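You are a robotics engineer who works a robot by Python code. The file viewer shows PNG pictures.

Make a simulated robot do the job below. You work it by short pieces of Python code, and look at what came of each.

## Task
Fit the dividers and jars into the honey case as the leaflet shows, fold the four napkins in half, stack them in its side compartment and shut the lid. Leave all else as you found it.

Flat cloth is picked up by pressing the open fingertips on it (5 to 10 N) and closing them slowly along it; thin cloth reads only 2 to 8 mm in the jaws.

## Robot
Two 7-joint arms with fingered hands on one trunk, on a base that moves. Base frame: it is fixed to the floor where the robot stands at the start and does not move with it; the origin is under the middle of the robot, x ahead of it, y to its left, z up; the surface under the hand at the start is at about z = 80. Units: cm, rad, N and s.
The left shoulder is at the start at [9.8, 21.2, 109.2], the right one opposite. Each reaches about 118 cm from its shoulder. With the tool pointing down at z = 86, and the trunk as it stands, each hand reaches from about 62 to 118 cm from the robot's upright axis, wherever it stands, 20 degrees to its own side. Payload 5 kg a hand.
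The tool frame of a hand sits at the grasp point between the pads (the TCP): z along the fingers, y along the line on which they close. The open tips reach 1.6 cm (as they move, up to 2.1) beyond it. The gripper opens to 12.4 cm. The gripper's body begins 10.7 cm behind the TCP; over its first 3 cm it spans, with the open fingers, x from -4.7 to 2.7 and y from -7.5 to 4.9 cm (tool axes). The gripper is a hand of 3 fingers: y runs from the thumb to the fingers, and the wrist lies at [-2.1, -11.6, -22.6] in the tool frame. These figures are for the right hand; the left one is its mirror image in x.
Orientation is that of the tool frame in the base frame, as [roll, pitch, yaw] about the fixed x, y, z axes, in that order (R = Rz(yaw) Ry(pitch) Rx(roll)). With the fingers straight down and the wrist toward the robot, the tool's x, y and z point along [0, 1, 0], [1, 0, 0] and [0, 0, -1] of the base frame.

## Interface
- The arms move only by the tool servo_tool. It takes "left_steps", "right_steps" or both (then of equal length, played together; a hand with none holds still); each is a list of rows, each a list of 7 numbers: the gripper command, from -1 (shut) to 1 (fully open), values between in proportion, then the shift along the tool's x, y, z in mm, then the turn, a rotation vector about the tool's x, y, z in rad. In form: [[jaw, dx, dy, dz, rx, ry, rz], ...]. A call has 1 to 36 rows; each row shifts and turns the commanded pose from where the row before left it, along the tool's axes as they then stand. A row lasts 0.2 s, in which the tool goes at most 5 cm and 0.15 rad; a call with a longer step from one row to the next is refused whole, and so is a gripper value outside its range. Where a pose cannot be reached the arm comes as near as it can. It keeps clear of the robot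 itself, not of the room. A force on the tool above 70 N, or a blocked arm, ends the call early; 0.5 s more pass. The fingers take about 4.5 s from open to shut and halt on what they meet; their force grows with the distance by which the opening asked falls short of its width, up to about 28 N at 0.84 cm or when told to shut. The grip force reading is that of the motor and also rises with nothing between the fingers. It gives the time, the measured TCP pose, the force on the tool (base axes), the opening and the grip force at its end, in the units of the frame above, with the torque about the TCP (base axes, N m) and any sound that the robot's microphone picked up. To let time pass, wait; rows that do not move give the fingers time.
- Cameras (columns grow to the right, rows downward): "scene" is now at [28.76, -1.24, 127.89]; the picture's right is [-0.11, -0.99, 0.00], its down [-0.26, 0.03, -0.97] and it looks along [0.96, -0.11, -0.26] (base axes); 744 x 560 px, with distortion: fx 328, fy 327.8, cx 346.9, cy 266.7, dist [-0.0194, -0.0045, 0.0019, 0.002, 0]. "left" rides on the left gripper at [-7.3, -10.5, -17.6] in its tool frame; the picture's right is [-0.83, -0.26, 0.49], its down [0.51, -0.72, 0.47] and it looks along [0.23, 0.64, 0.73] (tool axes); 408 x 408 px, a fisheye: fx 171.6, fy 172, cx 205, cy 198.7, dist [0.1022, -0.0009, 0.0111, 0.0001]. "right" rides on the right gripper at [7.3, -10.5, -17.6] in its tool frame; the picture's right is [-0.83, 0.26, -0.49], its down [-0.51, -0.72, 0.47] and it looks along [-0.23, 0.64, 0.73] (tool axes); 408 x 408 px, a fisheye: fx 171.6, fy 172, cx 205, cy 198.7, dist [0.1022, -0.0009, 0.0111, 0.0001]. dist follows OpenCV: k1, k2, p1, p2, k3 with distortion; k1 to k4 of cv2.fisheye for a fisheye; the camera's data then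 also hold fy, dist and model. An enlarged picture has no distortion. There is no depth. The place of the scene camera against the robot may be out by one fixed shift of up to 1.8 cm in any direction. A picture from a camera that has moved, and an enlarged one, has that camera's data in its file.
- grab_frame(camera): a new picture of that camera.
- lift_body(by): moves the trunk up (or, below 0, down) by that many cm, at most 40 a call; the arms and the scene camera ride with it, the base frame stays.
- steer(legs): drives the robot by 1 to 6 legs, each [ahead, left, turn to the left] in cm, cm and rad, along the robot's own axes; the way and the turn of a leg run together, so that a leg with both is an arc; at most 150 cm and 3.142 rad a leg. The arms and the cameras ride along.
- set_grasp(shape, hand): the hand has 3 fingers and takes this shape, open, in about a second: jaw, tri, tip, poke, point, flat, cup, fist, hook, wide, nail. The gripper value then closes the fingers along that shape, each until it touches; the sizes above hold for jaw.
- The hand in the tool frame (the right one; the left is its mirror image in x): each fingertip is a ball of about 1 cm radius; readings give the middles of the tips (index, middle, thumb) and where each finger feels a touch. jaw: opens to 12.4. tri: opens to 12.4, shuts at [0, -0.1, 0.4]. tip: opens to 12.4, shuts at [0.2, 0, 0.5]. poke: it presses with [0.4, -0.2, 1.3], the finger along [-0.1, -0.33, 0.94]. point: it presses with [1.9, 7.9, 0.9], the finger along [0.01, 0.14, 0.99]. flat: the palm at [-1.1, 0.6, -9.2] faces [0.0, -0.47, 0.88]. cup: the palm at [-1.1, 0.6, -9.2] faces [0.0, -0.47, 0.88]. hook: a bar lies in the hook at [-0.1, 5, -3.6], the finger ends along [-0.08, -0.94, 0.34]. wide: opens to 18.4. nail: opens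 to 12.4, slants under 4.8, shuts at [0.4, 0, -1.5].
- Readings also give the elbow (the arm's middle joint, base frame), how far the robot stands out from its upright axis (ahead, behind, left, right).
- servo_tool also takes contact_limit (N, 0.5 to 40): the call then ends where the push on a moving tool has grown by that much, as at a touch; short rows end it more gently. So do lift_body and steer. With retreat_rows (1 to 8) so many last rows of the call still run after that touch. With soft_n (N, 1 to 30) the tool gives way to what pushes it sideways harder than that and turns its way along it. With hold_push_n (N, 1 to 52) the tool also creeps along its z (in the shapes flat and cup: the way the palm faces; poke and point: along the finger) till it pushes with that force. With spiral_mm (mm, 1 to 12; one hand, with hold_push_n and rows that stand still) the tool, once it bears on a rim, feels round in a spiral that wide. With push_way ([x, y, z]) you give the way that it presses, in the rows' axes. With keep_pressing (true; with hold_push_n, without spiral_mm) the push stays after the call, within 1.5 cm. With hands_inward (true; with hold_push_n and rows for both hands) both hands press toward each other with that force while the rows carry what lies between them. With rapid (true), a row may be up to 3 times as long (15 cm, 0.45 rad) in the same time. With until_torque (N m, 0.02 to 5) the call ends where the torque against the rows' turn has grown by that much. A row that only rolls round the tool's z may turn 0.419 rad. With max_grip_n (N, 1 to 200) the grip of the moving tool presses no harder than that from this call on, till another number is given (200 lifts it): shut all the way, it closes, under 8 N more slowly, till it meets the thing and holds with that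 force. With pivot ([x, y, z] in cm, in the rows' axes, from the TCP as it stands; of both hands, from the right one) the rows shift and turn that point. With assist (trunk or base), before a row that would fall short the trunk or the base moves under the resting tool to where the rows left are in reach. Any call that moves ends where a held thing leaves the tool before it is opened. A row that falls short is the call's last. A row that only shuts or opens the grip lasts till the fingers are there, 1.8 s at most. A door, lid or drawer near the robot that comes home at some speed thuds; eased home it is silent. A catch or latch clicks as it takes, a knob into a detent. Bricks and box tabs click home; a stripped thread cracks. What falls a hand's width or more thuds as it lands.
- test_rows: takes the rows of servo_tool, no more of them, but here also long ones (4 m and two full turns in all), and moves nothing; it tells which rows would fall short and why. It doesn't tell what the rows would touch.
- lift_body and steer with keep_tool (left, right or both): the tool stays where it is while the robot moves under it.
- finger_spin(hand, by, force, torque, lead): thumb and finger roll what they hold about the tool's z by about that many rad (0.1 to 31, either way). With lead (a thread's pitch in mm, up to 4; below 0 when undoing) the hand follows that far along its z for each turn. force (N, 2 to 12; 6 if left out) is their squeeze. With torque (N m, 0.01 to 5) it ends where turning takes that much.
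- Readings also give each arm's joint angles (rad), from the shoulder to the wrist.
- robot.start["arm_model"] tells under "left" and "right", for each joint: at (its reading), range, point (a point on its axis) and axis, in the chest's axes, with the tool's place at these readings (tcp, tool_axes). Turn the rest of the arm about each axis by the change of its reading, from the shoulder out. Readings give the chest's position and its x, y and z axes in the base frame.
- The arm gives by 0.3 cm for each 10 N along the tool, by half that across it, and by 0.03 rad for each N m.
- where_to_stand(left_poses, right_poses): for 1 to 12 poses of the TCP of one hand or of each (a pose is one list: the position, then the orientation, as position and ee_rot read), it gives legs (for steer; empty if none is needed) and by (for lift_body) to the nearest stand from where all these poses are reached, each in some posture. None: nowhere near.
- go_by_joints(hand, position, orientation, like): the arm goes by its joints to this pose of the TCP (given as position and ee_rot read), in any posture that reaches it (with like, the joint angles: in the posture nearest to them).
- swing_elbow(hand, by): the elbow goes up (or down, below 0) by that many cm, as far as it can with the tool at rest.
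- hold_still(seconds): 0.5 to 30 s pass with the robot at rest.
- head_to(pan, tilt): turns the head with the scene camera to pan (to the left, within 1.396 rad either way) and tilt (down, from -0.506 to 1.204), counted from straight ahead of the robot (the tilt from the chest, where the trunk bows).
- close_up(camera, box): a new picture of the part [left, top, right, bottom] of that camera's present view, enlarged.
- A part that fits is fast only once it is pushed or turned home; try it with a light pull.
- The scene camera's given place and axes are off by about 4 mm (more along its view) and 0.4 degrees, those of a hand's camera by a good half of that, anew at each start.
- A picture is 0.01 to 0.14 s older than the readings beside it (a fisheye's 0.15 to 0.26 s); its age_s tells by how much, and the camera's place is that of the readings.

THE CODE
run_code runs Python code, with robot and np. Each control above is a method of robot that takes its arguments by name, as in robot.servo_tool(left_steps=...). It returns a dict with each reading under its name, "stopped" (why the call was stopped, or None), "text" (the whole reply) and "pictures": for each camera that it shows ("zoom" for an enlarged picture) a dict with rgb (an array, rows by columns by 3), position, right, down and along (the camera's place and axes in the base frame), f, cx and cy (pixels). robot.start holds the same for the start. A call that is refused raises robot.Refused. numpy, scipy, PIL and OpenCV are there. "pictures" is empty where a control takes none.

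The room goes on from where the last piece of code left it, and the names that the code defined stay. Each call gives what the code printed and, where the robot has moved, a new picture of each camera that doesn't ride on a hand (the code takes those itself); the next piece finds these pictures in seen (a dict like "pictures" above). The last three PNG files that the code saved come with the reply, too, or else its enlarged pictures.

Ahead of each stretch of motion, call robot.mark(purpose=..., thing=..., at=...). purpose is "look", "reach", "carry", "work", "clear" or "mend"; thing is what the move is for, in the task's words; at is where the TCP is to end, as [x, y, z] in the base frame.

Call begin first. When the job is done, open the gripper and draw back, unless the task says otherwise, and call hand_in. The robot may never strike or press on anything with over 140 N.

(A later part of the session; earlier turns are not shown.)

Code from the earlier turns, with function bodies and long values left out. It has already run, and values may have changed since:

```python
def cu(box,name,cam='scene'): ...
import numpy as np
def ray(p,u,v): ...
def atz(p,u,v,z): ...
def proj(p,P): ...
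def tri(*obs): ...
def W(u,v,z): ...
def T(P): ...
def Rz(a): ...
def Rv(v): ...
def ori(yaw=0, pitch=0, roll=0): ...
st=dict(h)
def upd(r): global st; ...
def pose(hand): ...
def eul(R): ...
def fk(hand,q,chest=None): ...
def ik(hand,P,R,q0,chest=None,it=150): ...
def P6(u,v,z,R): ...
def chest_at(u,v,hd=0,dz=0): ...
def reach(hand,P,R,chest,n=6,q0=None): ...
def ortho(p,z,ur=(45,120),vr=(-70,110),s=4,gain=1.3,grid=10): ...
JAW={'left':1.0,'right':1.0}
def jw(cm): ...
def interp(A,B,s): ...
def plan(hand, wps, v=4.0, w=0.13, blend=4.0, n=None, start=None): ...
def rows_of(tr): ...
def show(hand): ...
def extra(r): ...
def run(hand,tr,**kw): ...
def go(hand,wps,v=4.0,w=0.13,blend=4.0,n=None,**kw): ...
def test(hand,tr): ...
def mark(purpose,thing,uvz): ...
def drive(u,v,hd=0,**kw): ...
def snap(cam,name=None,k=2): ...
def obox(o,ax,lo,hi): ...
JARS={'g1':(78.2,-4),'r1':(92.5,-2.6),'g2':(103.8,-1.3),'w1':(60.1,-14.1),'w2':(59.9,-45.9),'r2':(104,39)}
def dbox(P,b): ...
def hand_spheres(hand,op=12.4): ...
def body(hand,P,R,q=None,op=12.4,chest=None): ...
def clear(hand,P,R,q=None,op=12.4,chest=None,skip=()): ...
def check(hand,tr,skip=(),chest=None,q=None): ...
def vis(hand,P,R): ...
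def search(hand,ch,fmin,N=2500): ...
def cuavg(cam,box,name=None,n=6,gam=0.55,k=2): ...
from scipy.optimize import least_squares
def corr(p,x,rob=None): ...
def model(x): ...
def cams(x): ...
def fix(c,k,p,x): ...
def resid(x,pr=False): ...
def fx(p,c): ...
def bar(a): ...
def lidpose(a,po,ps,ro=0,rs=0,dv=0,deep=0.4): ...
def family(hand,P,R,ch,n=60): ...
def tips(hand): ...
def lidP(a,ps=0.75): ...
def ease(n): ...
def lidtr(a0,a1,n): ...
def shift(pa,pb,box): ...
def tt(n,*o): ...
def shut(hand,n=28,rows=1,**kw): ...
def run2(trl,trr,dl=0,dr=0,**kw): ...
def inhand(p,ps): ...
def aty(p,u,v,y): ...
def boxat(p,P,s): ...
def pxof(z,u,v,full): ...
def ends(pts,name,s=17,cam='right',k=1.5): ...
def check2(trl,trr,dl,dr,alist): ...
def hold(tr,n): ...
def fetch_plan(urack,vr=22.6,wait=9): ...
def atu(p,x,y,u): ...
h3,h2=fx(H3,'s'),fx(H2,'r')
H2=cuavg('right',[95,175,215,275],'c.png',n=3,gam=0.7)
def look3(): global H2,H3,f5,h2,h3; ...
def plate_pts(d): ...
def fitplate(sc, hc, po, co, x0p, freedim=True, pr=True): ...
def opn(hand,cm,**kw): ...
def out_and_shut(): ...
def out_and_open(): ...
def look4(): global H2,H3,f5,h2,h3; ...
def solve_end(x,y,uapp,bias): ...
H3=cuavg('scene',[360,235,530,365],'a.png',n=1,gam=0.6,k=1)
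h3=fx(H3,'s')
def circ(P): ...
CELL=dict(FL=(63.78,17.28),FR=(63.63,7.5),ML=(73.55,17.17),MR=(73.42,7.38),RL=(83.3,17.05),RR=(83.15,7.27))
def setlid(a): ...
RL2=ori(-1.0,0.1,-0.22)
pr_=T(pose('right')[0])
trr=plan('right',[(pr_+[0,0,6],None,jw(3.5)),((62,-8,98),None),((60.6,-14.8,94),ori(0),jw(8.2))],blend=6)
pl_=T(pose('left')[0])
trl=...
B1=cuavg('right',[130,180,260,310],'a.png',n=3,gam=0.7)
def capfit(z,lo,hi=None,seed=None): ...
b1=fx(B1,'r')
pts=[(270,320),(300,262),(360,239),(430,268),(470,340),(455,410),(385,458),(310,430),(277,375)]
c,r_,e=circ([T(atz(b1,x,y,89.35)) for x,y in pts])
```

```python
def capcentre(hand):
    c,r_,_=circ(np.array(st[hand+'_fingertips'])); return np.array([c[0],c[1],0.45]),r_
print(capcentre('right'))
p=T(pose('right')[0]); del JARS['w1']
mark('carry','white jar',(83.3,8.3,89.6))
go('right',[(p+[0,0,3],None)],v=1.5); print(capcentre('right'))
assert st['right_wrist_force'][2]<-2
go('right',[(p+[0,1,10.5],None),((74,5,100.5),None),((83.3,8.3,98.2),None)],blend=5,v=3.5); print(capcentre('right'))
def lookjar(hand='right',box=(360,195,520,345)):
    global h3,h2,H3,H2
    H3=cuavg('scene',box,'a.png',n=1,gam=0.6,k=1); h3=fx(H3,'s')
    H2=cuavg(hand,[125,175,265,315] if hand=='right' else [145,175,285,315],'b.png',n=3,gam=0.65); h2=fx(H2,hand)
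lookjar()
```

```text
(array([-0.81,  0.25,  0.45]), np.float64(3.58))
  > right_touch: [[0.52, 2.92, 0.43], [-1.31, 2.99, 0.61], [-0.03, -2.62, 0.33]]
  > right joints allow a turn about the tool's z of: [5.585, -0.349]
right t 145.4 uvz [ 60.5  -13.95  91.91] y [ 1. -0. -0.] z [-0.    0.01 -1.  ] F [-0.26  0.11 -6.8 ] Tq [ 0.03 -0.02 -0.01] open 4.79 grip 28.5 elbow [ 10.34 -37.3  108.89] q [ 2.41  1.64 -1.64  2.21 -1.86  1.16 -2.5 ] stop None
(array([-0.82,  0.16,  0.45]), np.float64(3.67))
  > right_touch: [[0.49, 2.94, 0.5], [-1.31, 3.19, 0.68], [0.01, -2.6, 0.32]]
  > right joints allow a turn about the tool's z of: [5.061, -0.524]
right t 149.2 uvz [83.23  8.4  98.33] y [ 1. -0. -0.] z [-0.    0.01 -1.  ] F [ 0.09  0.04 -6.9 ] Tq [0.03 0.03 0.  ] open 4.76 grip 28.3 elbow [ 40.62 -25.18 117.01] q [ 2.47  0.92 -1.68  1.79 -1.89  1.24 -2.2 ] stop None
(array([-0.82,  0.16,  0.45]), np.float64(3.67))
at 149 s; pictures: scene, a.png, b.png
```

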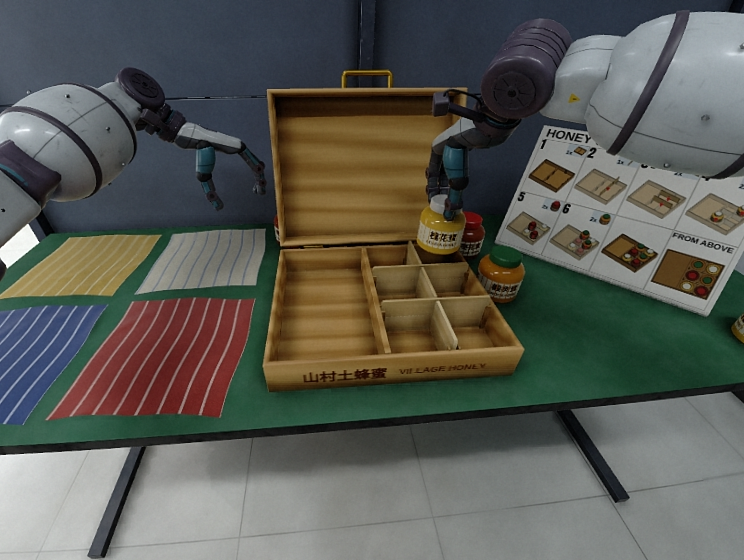

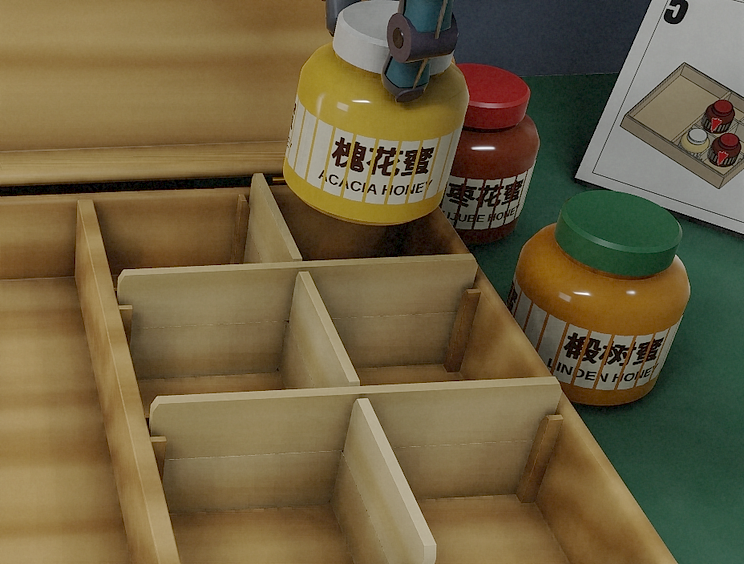

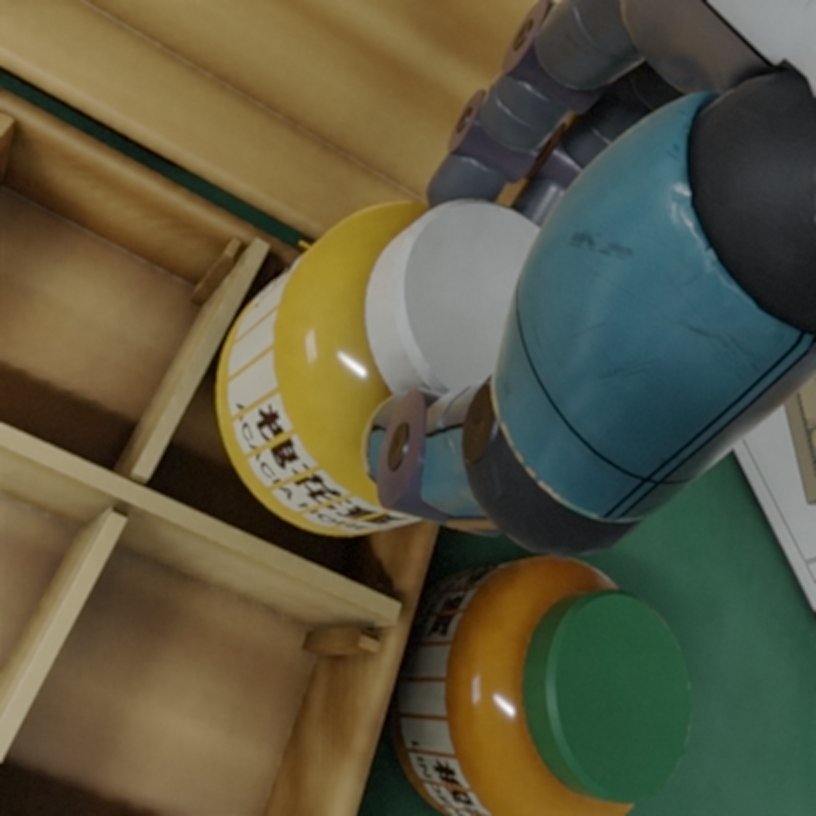

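```python
def base_fit(cam,pts,z,R=4.2):
    P=np.array([T(atz(cam,x,y,z))[:2] for x,y in pts])
    c0=P.mean(0)+3*(P.mean(0)-T(cam['position'])[:2])/np.linalg.norm(P.mean(0)-T(cam['position'])[:2])
    s=least_squares(lambda c:np.linalg.norm(P-c,axis=1)-R,c0); return s.x,np.abs(s.fun).max().round(2)
ps=[(284,175),(305,203),(345,221),(390,225),(425,215),(442,200)]; ph=[(216,390),(225,445),(262,500),(300,526),(340,537),(385,531)]
for z in(89.0,89.5,90): print(z,base_fit(h3,ps,z),base_fit(h2,ph,z))
print('hand: long',T(atz(h2,261,241,87.8)),T(atz(h2,141,476,87.8)),'short',T(atz(h2,125,490,87.8)),T(atz(h2,396,609,87.8)))
print('scene: long',T(atz(h3,258,174,87.8)),T(atz(h3,297,256,87.8)),'short',T(atz(h3,303,264,87.8)),T(atz(h3,472,256,87.8)))
print('g1',circ([T(atz(h3,x,y,89.35)) for x,y in[(562,212),(585,193),(630,194),(670,213),(681,235),(650,252),(600,243)]]),circ([T(atz(h2,x,y,89.35)) for x,y in[(550,660),(570,610),(615,591),(665,620),(691,700),(670,778),(635,800),(585,775)]]))
print('r1',circ([T(atz(h3,x,y,89.35)) for x,y in[(460,65),(495,65),(520,76),(529,93),(505,108),(470,106)]]))
```

```text
89.0 (array([83.98,  7.34]), np.float64(0.07)) (array([83.29,  8.11]), np.float64(0.07))
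89.5 (array([83.26,  7.65]), np.float64(0.08)) (array([83.18,  8.22]), np.float64(0.04))
90 (array([82.54,  7.97]), np.float64(0.1)) (array([83.07,  8.34]), np.float64(0.03))
hand: long [87.4  12.78 87.8 ] [78.89 12.75 87.8 ] short [78.39 12.97 87.8 ] [78.37  3.81 87.8 ]
scene: long [87.34 12.2  87.8 ] [79.06 12.22 87.8 ] short [78.33 12.11 87.8 ] [78.29  3.14 87.8 ]
g1 (array([78.67, -4.7 ]), np.float64(2.9), np.float64(0.09)) (array([78.58, -3.89]), np.float64(2.82), np.float64(0.07))
r1 (array([94.21, -3.47]), np.float64(3.07), np.float64(0.25))
at 149 s; pictures: none, as the robot has not moved
```

```python
def setdown(hand,d,drop,lim=5):
    p=T(pose(hand)[0])
    tr=plan(hand,[(p+[d[0],d[1],-0.4],None)],n=1); tr+=plan(hand,[(p+[d[0],d[1],-drop],None)],n=int(drop/0.6),start=tr[-1])[1:]
    return run(hand,tr,contact_limit=lim)
setdown('right',(0,-0.32),9.3)
print(capcentre('right'))
lookjar(box=(360,215,520,345))
```

```text
> right_touch: [[0.62, 2.8, 0.48], [-1.14, 3.19, 0.72], [-0.1, -2.61, 0.35]]
  > right joints allow a turn about the tool's z of: [5.585, -0.524]
  > stopped in row 16 (right hand): the force on the tool changed by as much as was asked; the commanded pose now lies on the row's line, as far along as the tool got
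right t 153.6 uvz [83.19  7.9  89.99] y [ 1. -0. -0.] z [-0.    0.01 -1.  ] F [ 0.69  0.16 -5.6 ] Tq [-0.02 -0.05  0.03] open 4.73 grip 27.8 elbow [ 40.55 -25.86 113.51] q [ 2.38  0.94 -1.71  1.83 -2.    1.15 -2.14] stop stopped in row 16 (right hand): the force on the tool changed by as much as was asked; the commanded pose now lies on the row's line, as far along as the tool got
(array([-0.69,  0.24,  0.45]), np.float64(3.54))
at 154 s; pictures: scene, a.png, b.png
```

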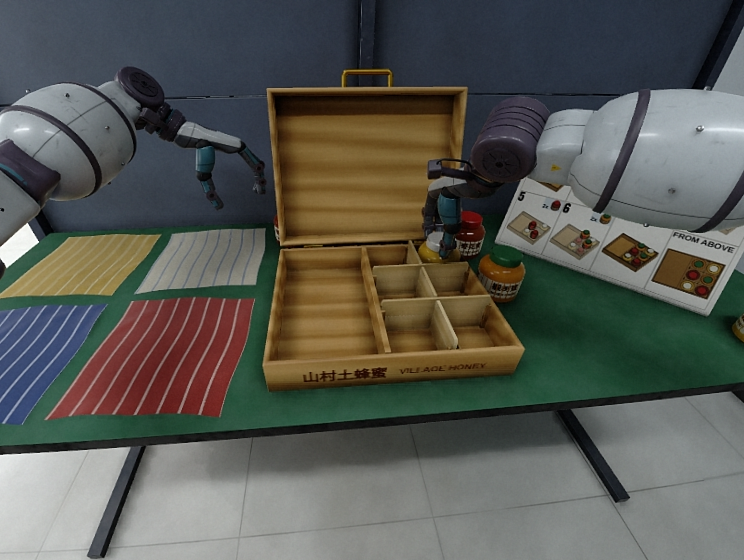

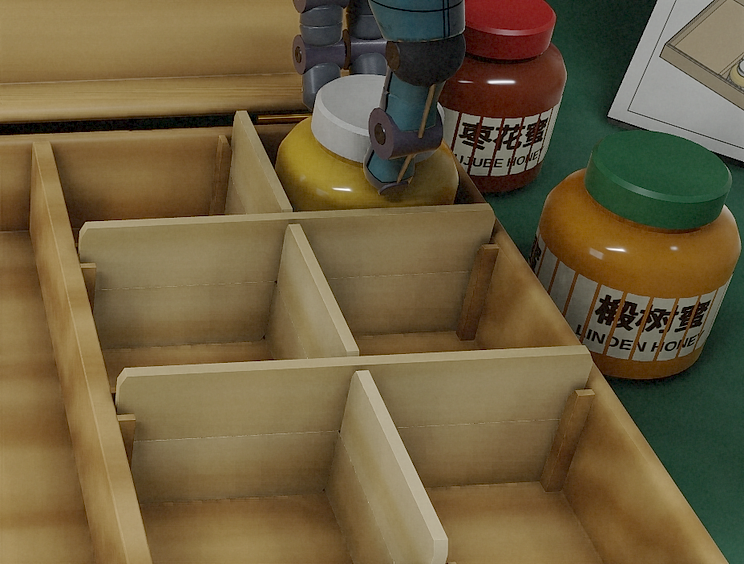

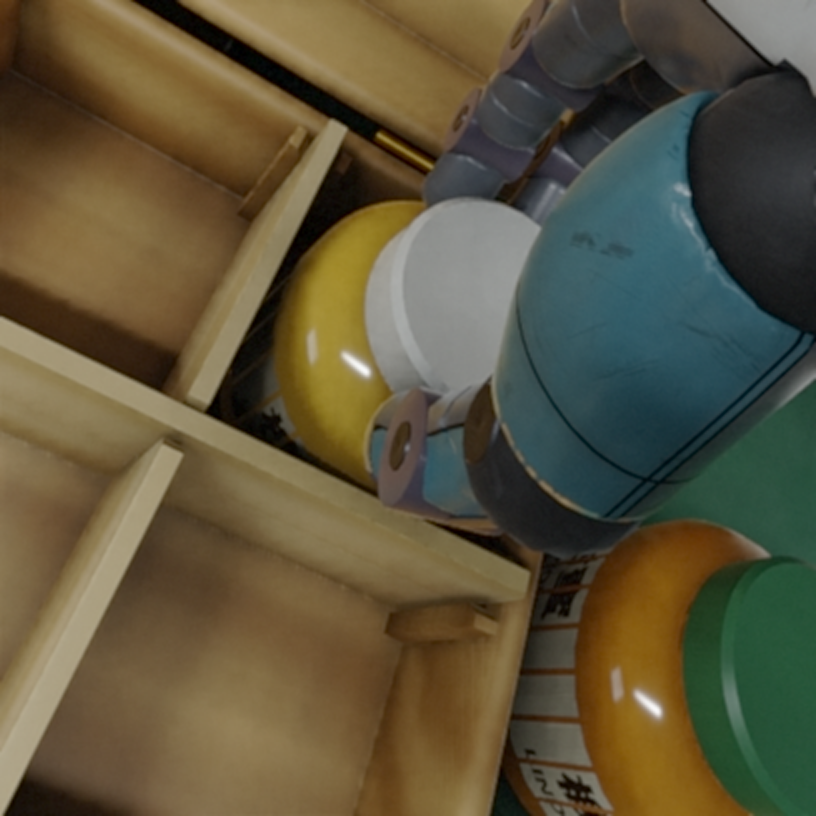

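```python
fx0=fx
def fx(p,c):
    q=fx0(p,c)
    if c[0]=='r': q['position']=q['position']+pose('right')[1]@np.array([-0.6,0.2,0])
    return q
def release(hand,cm=7.4,dz=-0.15):
    P_,R_=pose(hand); d=R_.T@np.array([0,0,dz*10])
    r=upd(robot.servo_tool(**{hand+'_steps':[[-1,*d,0,0,0],[jw(cm),0,0,0,0,0,0]]})); JAW[hand]=jw(cm); extra(r); show(hand)
mark('clear','white jar',T(pose('right')[0])+[0,0,6])
release('right')
JARS['pRR']=CELL['RR']
p=T(pose('right')[0]); Rw=ori(-0.6)
tr=plan('right',[(p+[-0.5,0,6.5],None),((68,-20,100),ori(-0.3)),((59.6,-46.2,94),Rw,jw(8.2))],blend=8,v=4.5)
check('right',tr[2:])
mark('reach','white jar',(59.6,-46.2,89.1))
run('right',tr)
B1=cuavg('right',[130,180,260,310],'a.png',n=3,gam=0.7)
```

```text
> right joints allow a turn about the tool's z of: [5.585, -0.524]
right t 155.9 uvz [83.21  8.06 89.76] y [ 1. -0. -0.] z [-0.    0.01 -1.  ] F [-0.19 -0.07  0.3 ] Tq [0.01 0.   0.  ] open 7.51 grip 0.1 elbow [ 40.63 -25.82 113.38] q [ 2.37  0.94 -1.71  1.82 -2.    1.15 -2.14] stop None
14 rows; ik err 0.00 {'lid': 3.0, 'leaf': 5.4, 'w2': 3.9, 'pRR': 4.4} q [ 2.54  1.74 -1.68  1.72 -1.95  1.25 -2.54]
  > right joints allow a turn about the tool's z of: [1.396, -0.349]
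right t 159.6 uvz [ 59.47 -46.28  94.15] y [ 0.82 -0.57 -0.  ] z [-0.  0. -1.] F [-0.06 -0.13  0.1 ] Tq [0.01 0.01 0.  ] open 8.13 grip 0.0 elbow [  5.76 -37.08 107.3 ] q [ 2.48  1.74 -1.63  1.72 -1.94  1.25 -2.54] stop None
at 160 s; pictures: scene, a.png
```

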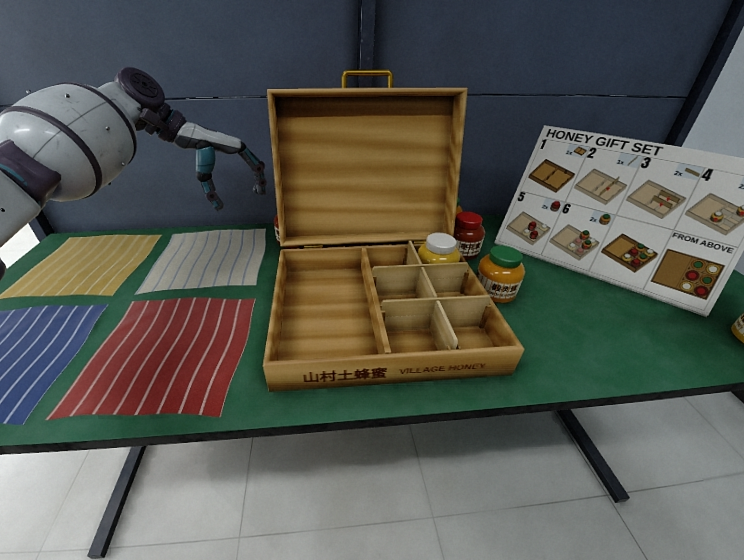

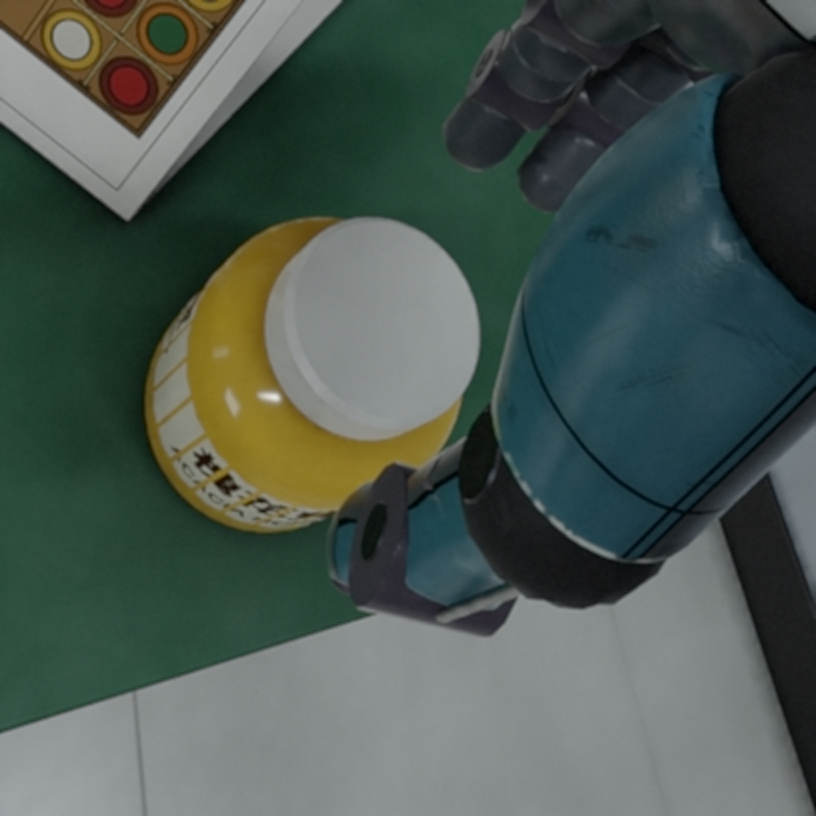

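```python
def pickjar(hand,cam,pts,name,z=89.15,R=None):
    c,r_,e=circ([T(atz(cam,x,y,89.35)) for x,y in pts]); print(c,r_,e)
    assert np.linalg.norm(c-JARS[name])<2.0
    R=pose(hand)[1] if R is None else R
    t=np.r_[c,z]+T(R[:,0])*(0.3 if hand=='right' else -0.3)
    go(hand,[(t,R)],v=2.0,contact_limit=6)
    shut(hand,28); print(capcentre(hand)); del JARS[name]
    p=T(pose(hand)[0]); return p
def overcell(hand,cell,R,z=98.2,off=(0.15,0.0)):
    c=capcentre(hand)[0]; d=T(R@c); return np.array([CELL[cell][0]+off[0]-d[0],CELL[cell][1]+off[1]-d[1],z])
p=pickjar('right',fx(B1,'r'),[(284,310),(310,245),(370,217),(435,245),(479,330),(455,400),(390,428),(320,395)],'w2')
t=overcell('right','FL',ori(0)); mark('carry','white jar',t-[0,0,8.4])
tr=plan('right',[(p+[0,0,4],None),(p+[-1,8,10],None),((62,5,100),ori(0)),(t,ori(0))],blend=6,v=3.8)
check('right',tr); run('right',tr); print(capcentre('right'))
lookjar(box=(350,225,520,375))
```

```text
[ 60.33 -46.97] 2.84 0.05
  > right joints allow a turn about the tool's z of: [4.363, -0.349]
right t 162.1 uvz [ 60.52 -46.73  89.17] y [ 0.82 -0.57 -0.  ] z [-0.  0. -1.] F [ 0.02 -0.32  0.2 ] Tq [0.06 0.01 0.03] open 8.13 grip 0.0 elbow [  5.97 -37.07 107.21] q [ 2.44  1.73 -1.7   1.7  -1.96  1.14 -2.5 ] stop None
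  > left_mean force: [-0.19, 0.33, 0.34]
  > right_mean force: [0.09, -0.57, 0.08]
  > right_touch: [[0.73, 2.91, 0.45], [-1.1, 2.71, 0.76], [0.07, -2.84, 0.37]]
  > right joints allow a turn about the tool's z of: [4.363, -0.349]
right t 164.2 uvz [ 60.51 -46.7   89.15] y [ 0.82 -0.57  0.  ] z [-0. -0. -1.] F [ 0.14 -0.91  0.1 ] Tq [-0.04  0.   -0.01] open 4.76 grip 28.0 elbow [  5.97 -37.07 107.21] q [ 2.44  1.73 -1.7   1.7  -1.97  1.14 -2.5 ] stop None
[[0.89, 3.44, 0.5], [-1.57, 3.28, 0.38], [0.09, -3.57, 0.34]]
(array([-0.12,  0.  ,  0.45]), np.float64(3.58))
20 rows; ik err 0.04 {'leaf': 5.9} q [ 2.49  0.97 -1.58  2.3  -1.93  1.48 -1.79]
  > right_touch: [[0.76, 2.85, 0.44], [-1.23, 2.52, 0.66], [0.06, -2.7, 0.31]]
  > right joints allow a turn about the tool's z of: [5.236, -0.873]
right t 168.7 uvz [63.94 17.43 98.11] y [ 1. -0. -0.] z [-0. -0. -1.] F [ 0.17 -0.15 -6.6 ] Tq [0.02 0.04 0.01] open 4.62 grip 28.5 elbow [ 38.53 -26.68 118.2 ] q [ 2.52  0.96 -1.63  2.3  -1.92  1.46 -1.78] stop None
(array([-0.01, -0.01,  0.45]), np.float64(3.56))
at 169 s; pictures: scene, a.png, b.png
```

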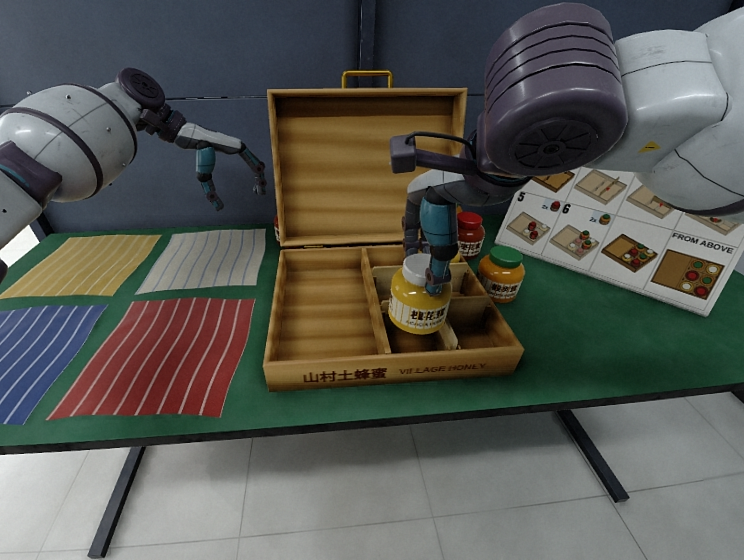

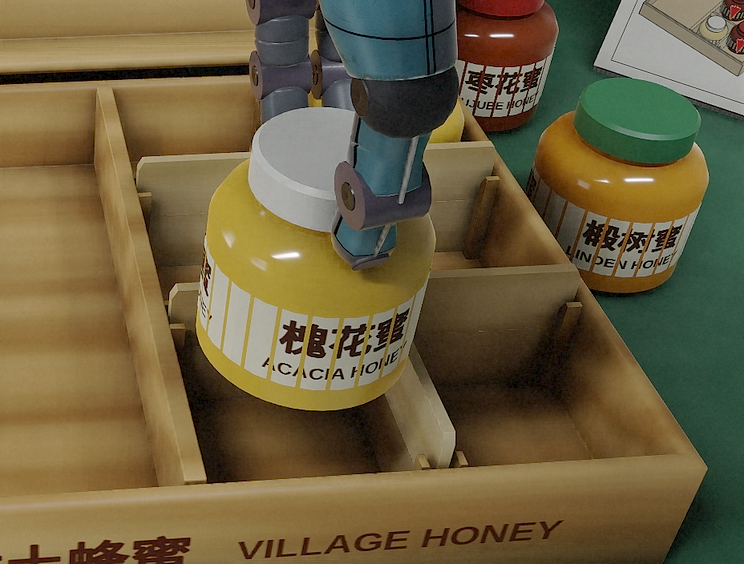

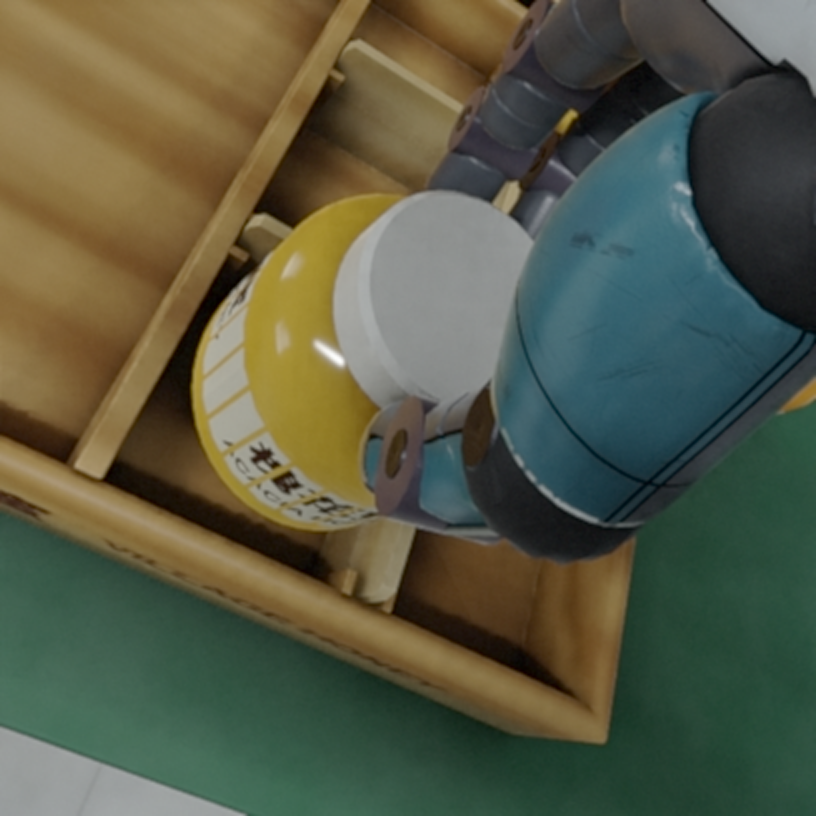

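```python
ps=[(196,335),(215,368),(255,397),(310,410),(360,405),(395,385)]; ph=[(191,385),(202,445),(240,497),(280,522),(320,531),(360,524)]
for z in(89.0,89.3,89.6): print(z,base_fit(h3,ps,z),base_fit(h2,ph,z))
print('hand: partition',T(atz(h2,103,478,86.15)),T(atz(h2,369,3,86.15)),'short',T(atz(h2,255,219,87.8)),'long',T(atz(h2,385,590,87.8)))
print('scene: partition',T(atz(h3,205,482,86.15)),'short',T(atz(h3,177,286,87.8)),T(atz(h3,574,267,87.8)),'long',T(atz(h3,447,430,87.8)))
```

```text
89.0 (array([63.91, 17.28]), np.float64(0.08)) (array([64.06, 17.26]), np.float64(0.04))
89.3 (array([63.65, 17.38]), np.float64(0.06)) (array([63.99, 17.33]), np.float64(0.03))
89.6 (array([63.38, 17.48]), np.float64(0.04)) (array([63.93, 17.39]), np.float64(0.02))
hand: partition [59.65 21.85 86.15] [82.7  21.59 86.15] short [68.83 21.66 87.8 ] long [59.65 12.69 87.8 ]
scene: partition [59.07 21.99 86.15] short [68.65 21.45 87.8 ] [68.38  3.22 87.8 ] long [59.41 12.49 87.8 ]
at 169 s; pictures: none, as the robot has not moved
```

```python
r=setdown('right',(0,0),9.0)
assert pose('right')[0][2]<90.4
mark('clear','white jar',T(pose('right')[0])+[0,0,6])
release('right'); JARS['pFL']=CELL['FL']
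Lr=cuavg('left',[185,165,265,245],'a.png',n=5,gam=0.55)
JARS['r1']=(93.2,-3.4)
p=T(pose('right')[0]); Rr1=ori(-0.45)
trr=plan('right',[(p+[0,0,6],None),((80,0,97),ori(-0.25)),((93.0,-3.4,94),Rr1,jw(8.0))],blend=8,v=4.2)
check('right',trr[2:])
mark('reach','red jar',(93.2,-3.2,89.15))
run('right',trr)
B1=cuavg('right',[130,180,260,310],'b.png',n=3,gam=0.65)
```

```text
> right_touch: [[0.78, 2.82, 0.49], [-1.07, 2.76, 0.68], [0.1, -2.82, 0.21]]
  > right joints allow a turn about the tool's z of: [5.236, -0.873]
  > stopped in row 16 (right hand): the force on the tool changed by as much as was asked; the commanded pose now lies on the row's line, as far along as the tool got
right t 172.9 uvz [63.94 17.4  89.98] y [ 1.  0. -0.] z [-0. -0. -1.] F [ 0.67  0.48 -5.6 ] Tq [-0.04 -0.01  0.01] open 4.62 grip 28.3 elbow [ 39.12 -26.86 114.51] q [ 2.41  0.97 -1.71  2.33 -2.09  1.4  -1.72] stop stopped in row 16 (right hand): the force on the tool changed by as much as was asked; the commanded pose now lies on the row's line, as far along as the tool got
  > right joints allow a turn about the tool's z of: [5.236, -0.873]
right t 174.5 uvz [63.93 17.43 89.82] y [ 1.  0. -0.] z [-0. -0. -1.] F [-0.26  0.11 -0.2 ] Tq [-0.02 -0.06 -0.01] open 7.41 grip 0.0 elbow [ 39.12 -26.87 114.4 ] q [ 2.41  0.97 -1.71  2.33 -2.1   1.4  -1.72] stop None
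10 rows; ik err 0.00 {'lid': 3.2, 'g1': 5.8, 'r1': 3.5, 'g2': 5.0, 'pRR': 5.8, 'pFL': 4.1} q [ 2.4   0.85 -1.71  1.47 -2.02  1.3  -2.  ]
  > right joints allow a turn about the tool's z of: [1.92, -0.698]
right t 177.7 uvz [92.95 -3.41 94.08] y [ 0.9  -0.43 -0.  ] z [ 0.  0. -1.] F [-0.18  0.47  0.1 ] Tq [-0.07 -0.02 -0.03] open 7.92 grip 0.1 elbow [ 43.5  -23.01 114.8 ] q [ 2.39  0.85 -1.69  1.48 -2.03  1.3  -2.  ] stop None
at 178 s; pictures: scene, a.png, b.png
```

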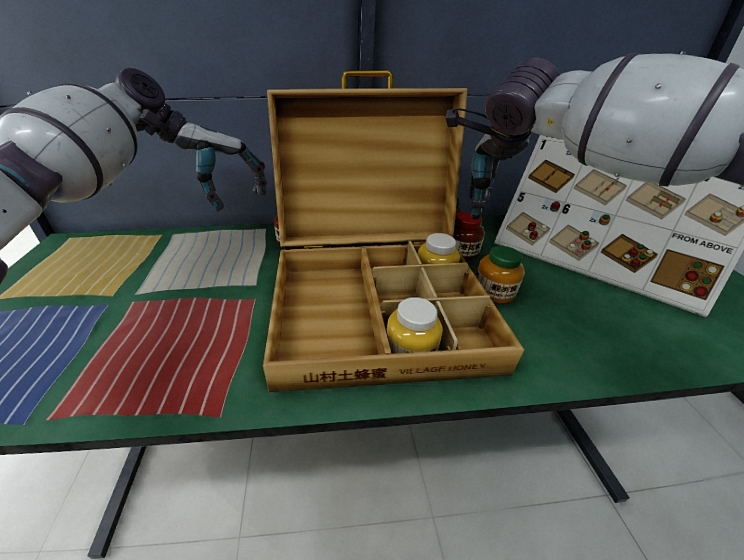

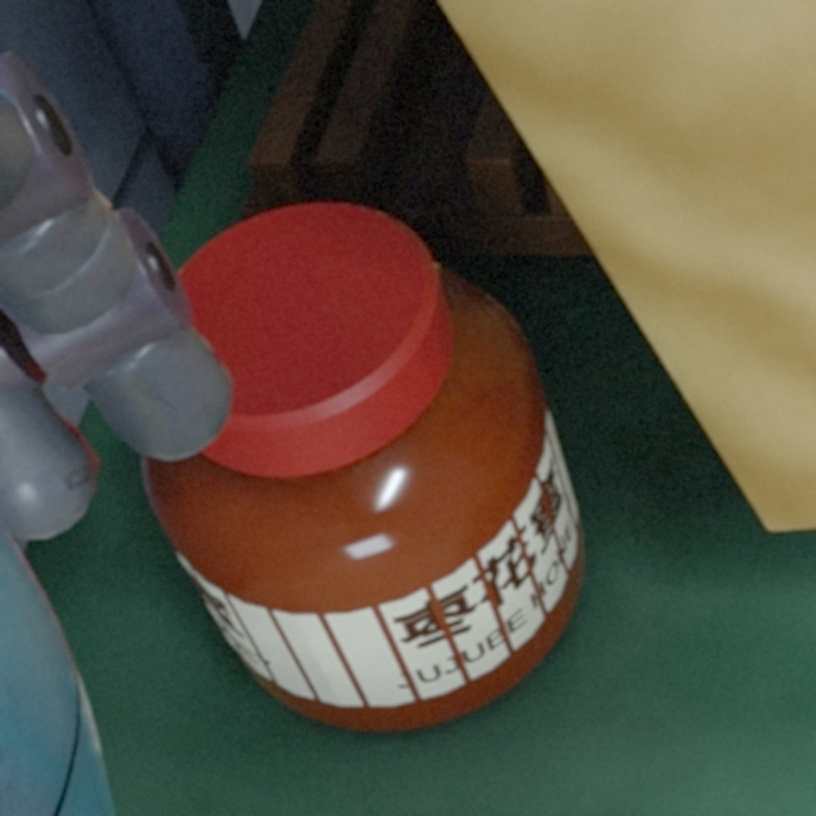

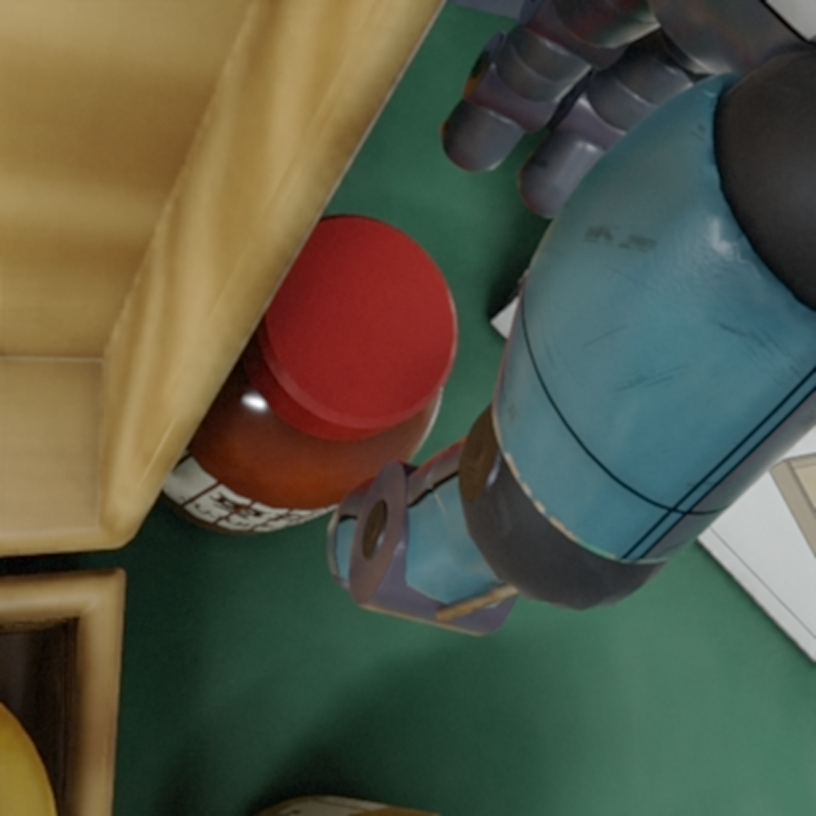

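```python
lr=fx(Lr,'l'); c2=circ([T(atz(lr,x,y,89.35)) for x,y in[(182,268),(250,217),(325,202),(400,225),(440,275),(420,345),(340,403),(240,424)]]); print('r2',c2)
p=pickjar('right',fx(B1,'r'),[(322,220),(350,215),(410,240),(457,320),(440,390),(380,426),(310,405),(265,345)],'r1')
t=overcell('right','FR',ori(0),off=(0.15,0.05)); mark('carry','red jar',t-[0,0,8.4])
trr=plan('right',[(p+[-0.3,-0.6,4],None),(p+[-3,-1,11.5],None),((68,5,101.5),ori(0)),(t,ori(0))],blend=4,v=3.5)
check('right',trr)
trl=plan('left',[((c2[0][0]-0.5,c2[0][1]+1.5,92.3),RL2,jw(8.0))],n=8); check('left',trl)
run2(trl,trr,dl=4); print(capcentre('right'))
lookjar(box=(380,225,550,375))
Lr=cuavg('left',[160,180,290,310],'c.png',n=5,gam=0.55)
```

```text
r2 (array([102.74,  39.37]), np.float64(2.83), np.float64(0.11))
[93.92 -3.22] 2.81 0.05
  > right joints allow a turn about the tool's z of: [1.92, -0.698]
right t 180.2 uvz [94.04 -2.89 89.21] y [ 0.9  -0.43 -0.  ] z [ 0.  0. -1.] F [0.06 0.13 0.1 ] Tq [-0.01  0.01 -0.01] open 7.92 grip 0.1 elbow [ 44.52 -22.29 113.09] q [ 2.35  0.83 -1.73  1.45 -2.05  1.24 -1.97] stop None
  > left_mean force: [-0.11, 0.25, 0.21]
  > right_mean force: [0.44, -0.38, 0.05]
  > right_touch: [[0.71, 2.74, 0.53], [-1.22, 2.8, 0.78], [0.01, -2.85, 0.3]]
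  > right joints allow a turn about the tool's z of: [1.92, -0.698]
right t 182.2 uvz [94.06 -2.93 89.16] y [ 0.9  -0.43  0.  ] z [ 0. -0. -1.] F [ 0.8  -0.12  0.1 ] Tq [-0.12 -0.03 -0.01] open 4.73 grip 27.7 elbow [ 44.53 -22.28 112.99] q [ 2.35  0.83 -1.73  1.45 -2.06  1.24 -1.97] stop None
[[0.9, 3.43, 0.53], [-1.58, 3.3, 0.52], [0.09, -3.61, 0.23]]
(array([-0.16, -0.01,  0.45]), np.float64(3.6))
14 rows; ik err 0.03 {'lid': 1.4, 'g2': 3.7} q [ 2.54  1.19 -1.63  2.3  -1.89  1.39 -2.  ]
8 rows; ik err 0.03 {'lid': 2.7, 'r2': 1.9} q [ 2.15  0.26 -1.17  0.5   1.87 -1.32 -0.77]
  > right_touch: [[0.66, 2.77, 0.48], [-1.28, 2.64, 0.58], [0.05, -2.79, 0.31]]
  > left joints allow a turn about the tool's z of: [0.0, -2.269]
  > right joints allow a turn about the tool's z of: [5.236, -0.698]
left t 185.4 uvz [102.28  40.84  92.29] y [ 0.54 -0.84  0.1 ] z [-0.13 -0.2  -0.97] F [-0.35  0.08  0.5 ] Tq [ 0.05 -0.04  0.05] open 7.72 grip 0.1 elbow [ 57.01  61.68 107.79] q [ 2.14  0.25 -1.14  0.49  1.84 -1.32 -0.77] stop None
right t 185.4 uvz [63.79  7.67 98.1 ] y [ 1. -0. -0.] z [-0.    0.01 -1.  ] F [ 0.   0.  -6.9] Tq [0.   0.02 0.  ] open 4.59 grip 28.4 elbow [ 29.84 -32.45 115.6 ] q [ 2.52  1.19 -1.63  2.3  -1.91  1.38 -1.99] stop None
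(array([-0.16, -0.  ,  0.45]), np.float64(3.6))
at 185 s; pictures: scene, a.png, b.png, c.png
```

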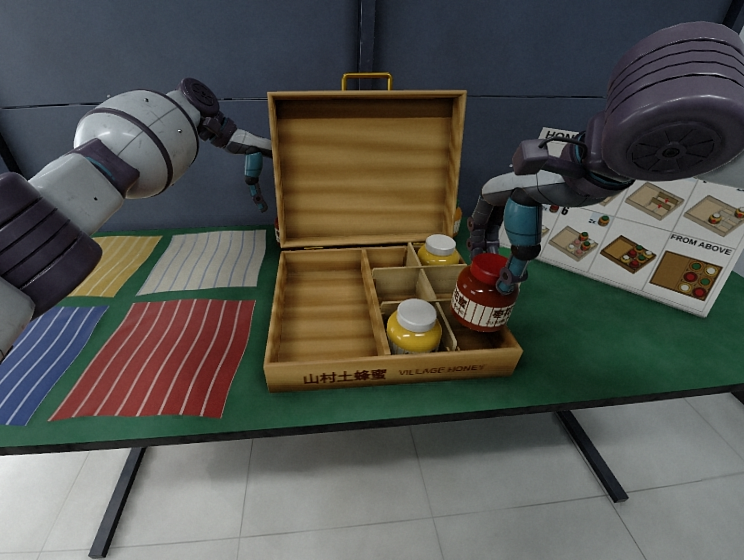

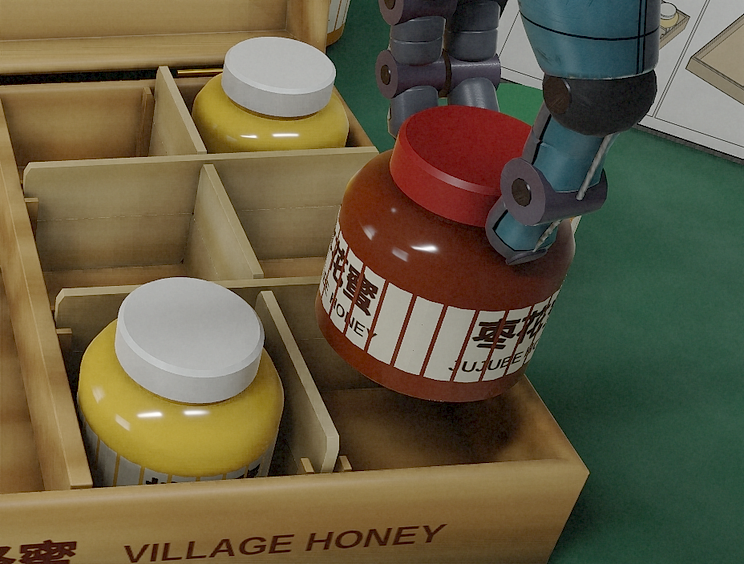

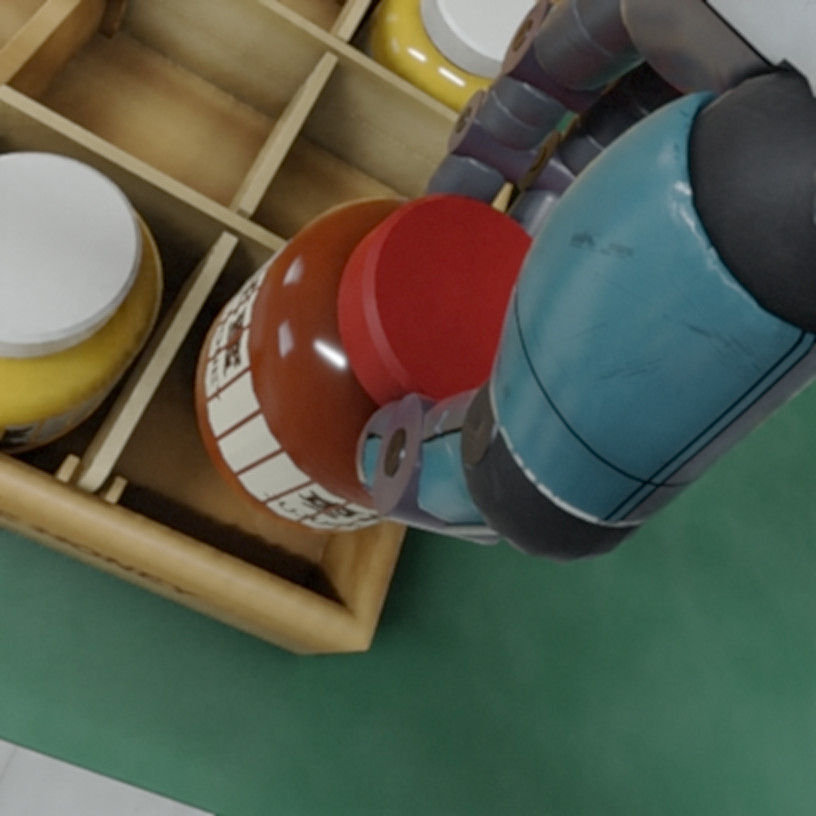

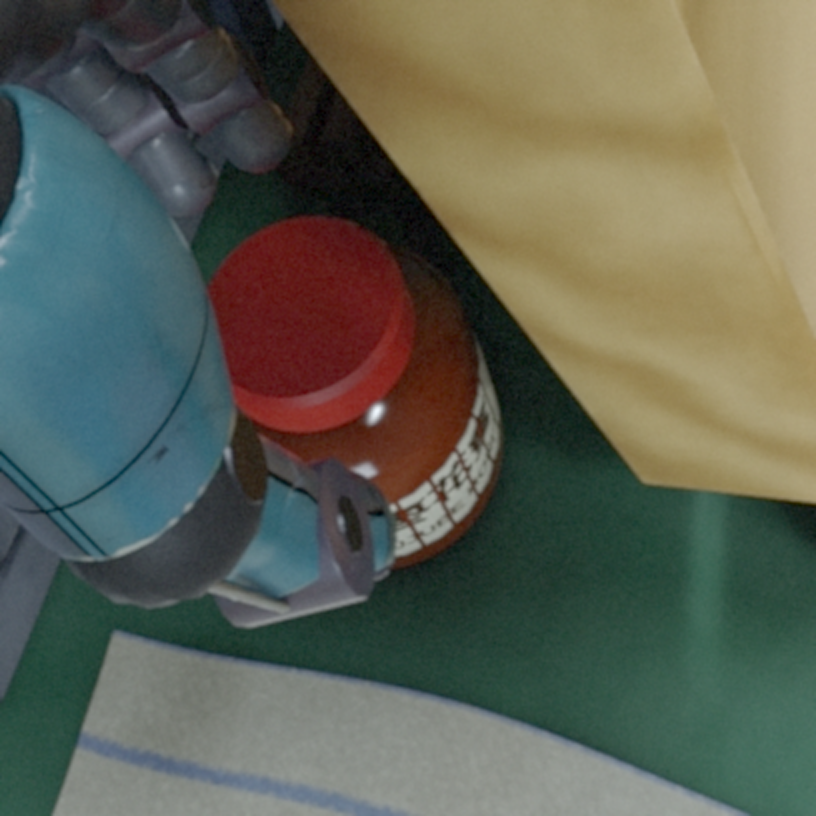

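```python
ps=[(316,305),(330,345),(365,377),(420,399),(470,402),(510,388)]; ph=[(195,390),(207,450),(243,500),(285,524),(325,533),(360,528)]
for z in(89.0,89.3,89.6): print(z,base_fit(h3,ps,z),base_fit(h2,ph,z))
print('hand: long',T(atz(h2,228,237,87.8)),T(atz(h2,90,480,87.8)),'short',T(atz(h2,255,230,87.8)),'inner corner',T(atz(h2,352,612,86.1)))
print('scene: long',T(atz(h3,332,436,87.8)),'short',T(atz(h3,280,282,87.8)))
lr=fx(Lr,'l'); c2=circ([T(atz(lr,x,y,89.35)) for x,y in[(210,285),(255,235),(320,215),(375,238),(404,290),(385,350),(320,396),(245,395)]]); print('r2',c2)
print('tips pred',proj(lr,tips('left')))
for yw,pt,ro in[(-1,0.1,-0.22),(-0.9,0.06,-0.22),(-0.85,0.04,-0.22),(-0.9,0.06,-0.18)]:
    R=ori(yw,pt,ro); P=W(*c2[0],89); q,e1,e2=ik('left',P,R,st['left_joint angles']); print(yw,pt,ro,round(e1,2),q[3].round(2),{k:round(v,1) for k,v in clear('left',P,R,q,7.7).items() if v<6})
```

```text
89.0 (array([63.75,  7.3 ]), np.float64(0.04)) (array([63.89,  7.45]), np.float64(0.04))
89.3 (array([63.48,  7.48]), np.float64(0.04)) (array([63.83,  7.51]), np.float64(0.03))
89.6 (array([63.21,  7.65]), np.float64(0.04)) (array([63.76,  7.58]), np.float64(0.03))
hand: long [67.61 12.51 87.8 ] [59.   12.62 87.8 ] short [68.33 11.8  87.8 ] inner corner [58.88  3.25 86.1 ]
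scene: long [59.35 12.48 87.8 ] short [68.43 11.55 87.8 ]
r2 (array([102.88,  39.34]), np.float64(2.81), np.float64(0.06))
tips pred [[256.01 136.61]
 [181.32 183.44]
 [339.37 518.04]]
-1 0.1 -0.22 0.01 0.41 {'lid': 3.1, 'r2': 0.3}
-0.9 0.06 -0.22 0.0 0.55 {'lid': 2.6, 'r2': 0.4}
-0.85 0.04 -0.22 0.01 0.59 {'lid': 2.4, 'r2': 0.5}
-0.9 0.06 -0.18 0.01 0.62 {'lid': 2.1, 'r2': 0.4}
at 185 s; pictures: none, as the robot has not moved
```

```python
r=setdown('right',(-0.15,0.15),9.0)
assert pose('right')[0][2]<90.4
mark('clear','red jar',T(pose('right')[0])+[0,0,6])
release('right'); JARS['pFR']=CELL['FR']; JARS['g1']=(78.65,-4.55)
p=T(pose('right')[0])
trr=plan('right',[(p+[0,0,6],None),((78.6,-4.3,94.3),ori(-0.3),jw(8.0))],blend=4,v=3.5)
RL2=ori(-0.92,0.06,-0.22); t=np.r_[c2[0],89.0]-T(RL2[:,0])*[0.25,0.25,0]
trl=plan('left',[(t+[0,0.1,2.2],RL2),(t,RL2)],n=len(trr)-1,blend=1); check('left',trl); check('right',trr[2:])
mark('reach','red jar',t)
run2(trl,trr)
assert np.linalg.norm(st['left_wrist_force'])<5
shut('left',28); print(capcentre('left'))
Lr=cuavg('left',[160,180,290,310],'a.png',n=4,gam=0.55)
B1=cuavg('right',[130,180,260,310],'b.png',n=3,gam=0.65)
```

```text
> right_touch: [[0.67, 2.79, 0.5], [-1.27, 2.71, 0.71], [0.14, -2.87, 0.46]]
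  > right joints allow a turn about the tool's z of: [5.236, -0.698]
  > stopped in row 16 (right hand): the force on the tool changed by as much as was asked; the commanded pose now lies on the row's line, as far along as the tool got
right t 189.7 uvz [63.7   7.87 89.99] y [ 1. -0. -0.] z [-0.    0.01 -1.  ] F [ 0.04  0.45 -5.6 ] Tq [-0.05 -0.04 -0.01] open 4.59 grip 28.2 elbow [ 30.02 -32.69 112.7 ] q [ 2.39  1.2  -1.7   2.34 -2.08  1.3  -1.92] stop stopped in row 16 (right hand): the force on the tool changed by as much as was asked; the commanded pose now lies on the row's line, as far along as the tool got
  > right joints allow a turn about the tool's z of: [5.236, -0.698]
right t 191.3 uvz [63.67  7.85 89.85] y [ 1. -0. -0.] z [-0.    0.01 -1.  ] F [-0.04  0.09  0.1 ] Tq [-0.01  0.01 -0.01] open 7.41 grip 0.0 elbow [ 29.93 -32.75 112.6 ] q [ 2.39  1.2  -1.7   2.34 -2.08  1.3  -1.92] stop None
9 rows; ik err 0.01 {'lid': 2.2, 'r2': 0.5} q [ 2.11  0.24 -1.17  0.53  1.8  -1.25 -0.67]
7 rows; ik err 0.02 {'g1': 3.7, 'pFR': 3.7} q [ 2.42  1.13 -1.69  1.91 -2.03  1.32 -2.01]
  > left joints allow a turn about the tool's z of: [0.0, -2.094]
  > right joints allow a turn about the tool's z of: [5.061, -0.698]
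left t 193.7 uvz [102.65  39.17  89.  ] y [ 0.6  -0.8   0.06] z [-0.14 -0.18 -0.97] F [-0.65  0.28  0.5 ] Tq [ 0.01 -0.09  0.06] open 7.72 grip 0.0 elbow [ 56.95  61.24 106.22] q [ 2.1   0.24 -1.16  0.53  1.79 -1.25 -0.67] stop None
right t 193.7 uvz [78.59 -4.25 94.39] y [ 0.96 -0.29 -0.  ] z [-0. -0. -1.] F [-0.2   0.24  0.4 ] Tq [-0.05  0.01 -0.03] open 7.96 grip 0.1 elbow [ 32.91 -31.03 114.2 ] q [ 2.43  1.13 -1.69  1.9  -2.02  1.32 -2.02] stop None
  > left_mean force: [-0.19, -0.17, 0.4]
  > left_touch: [[-0.63, 2.81, 0.37], [1.4, 2.92, 0.59], [0.04, -2.69, 0.31]]
  > right_mean force: [-0.07, 0.06, -0.12]
  > left joints allow a turn about the tool's z of: [0.0, -2.094]
left t 195.7 uvz [102.65  39.13  89.  ] y [ 0.6  -0.8   0.06] z [-0.14 -0.17 -0.97] F [ 0.25 -1.19  0.3 ] Tq [ 0.04 -0.    0.01] open 4.79 grip 28.1 elbow [ 56.95  61.24 106.22] q [ 2.1   0.24 -1.16  0.53  1.79 -1.25 -0.67] stop None
[[-1.0, 3.41, 0.49], [1.55, 3.57, 0.51], [0.07, -3.38, 0.36]]
(array([0.48, 0.16, 0.45]), np.float64(3.57))
at 196 s; pictures: scene, a.png, b.png
```

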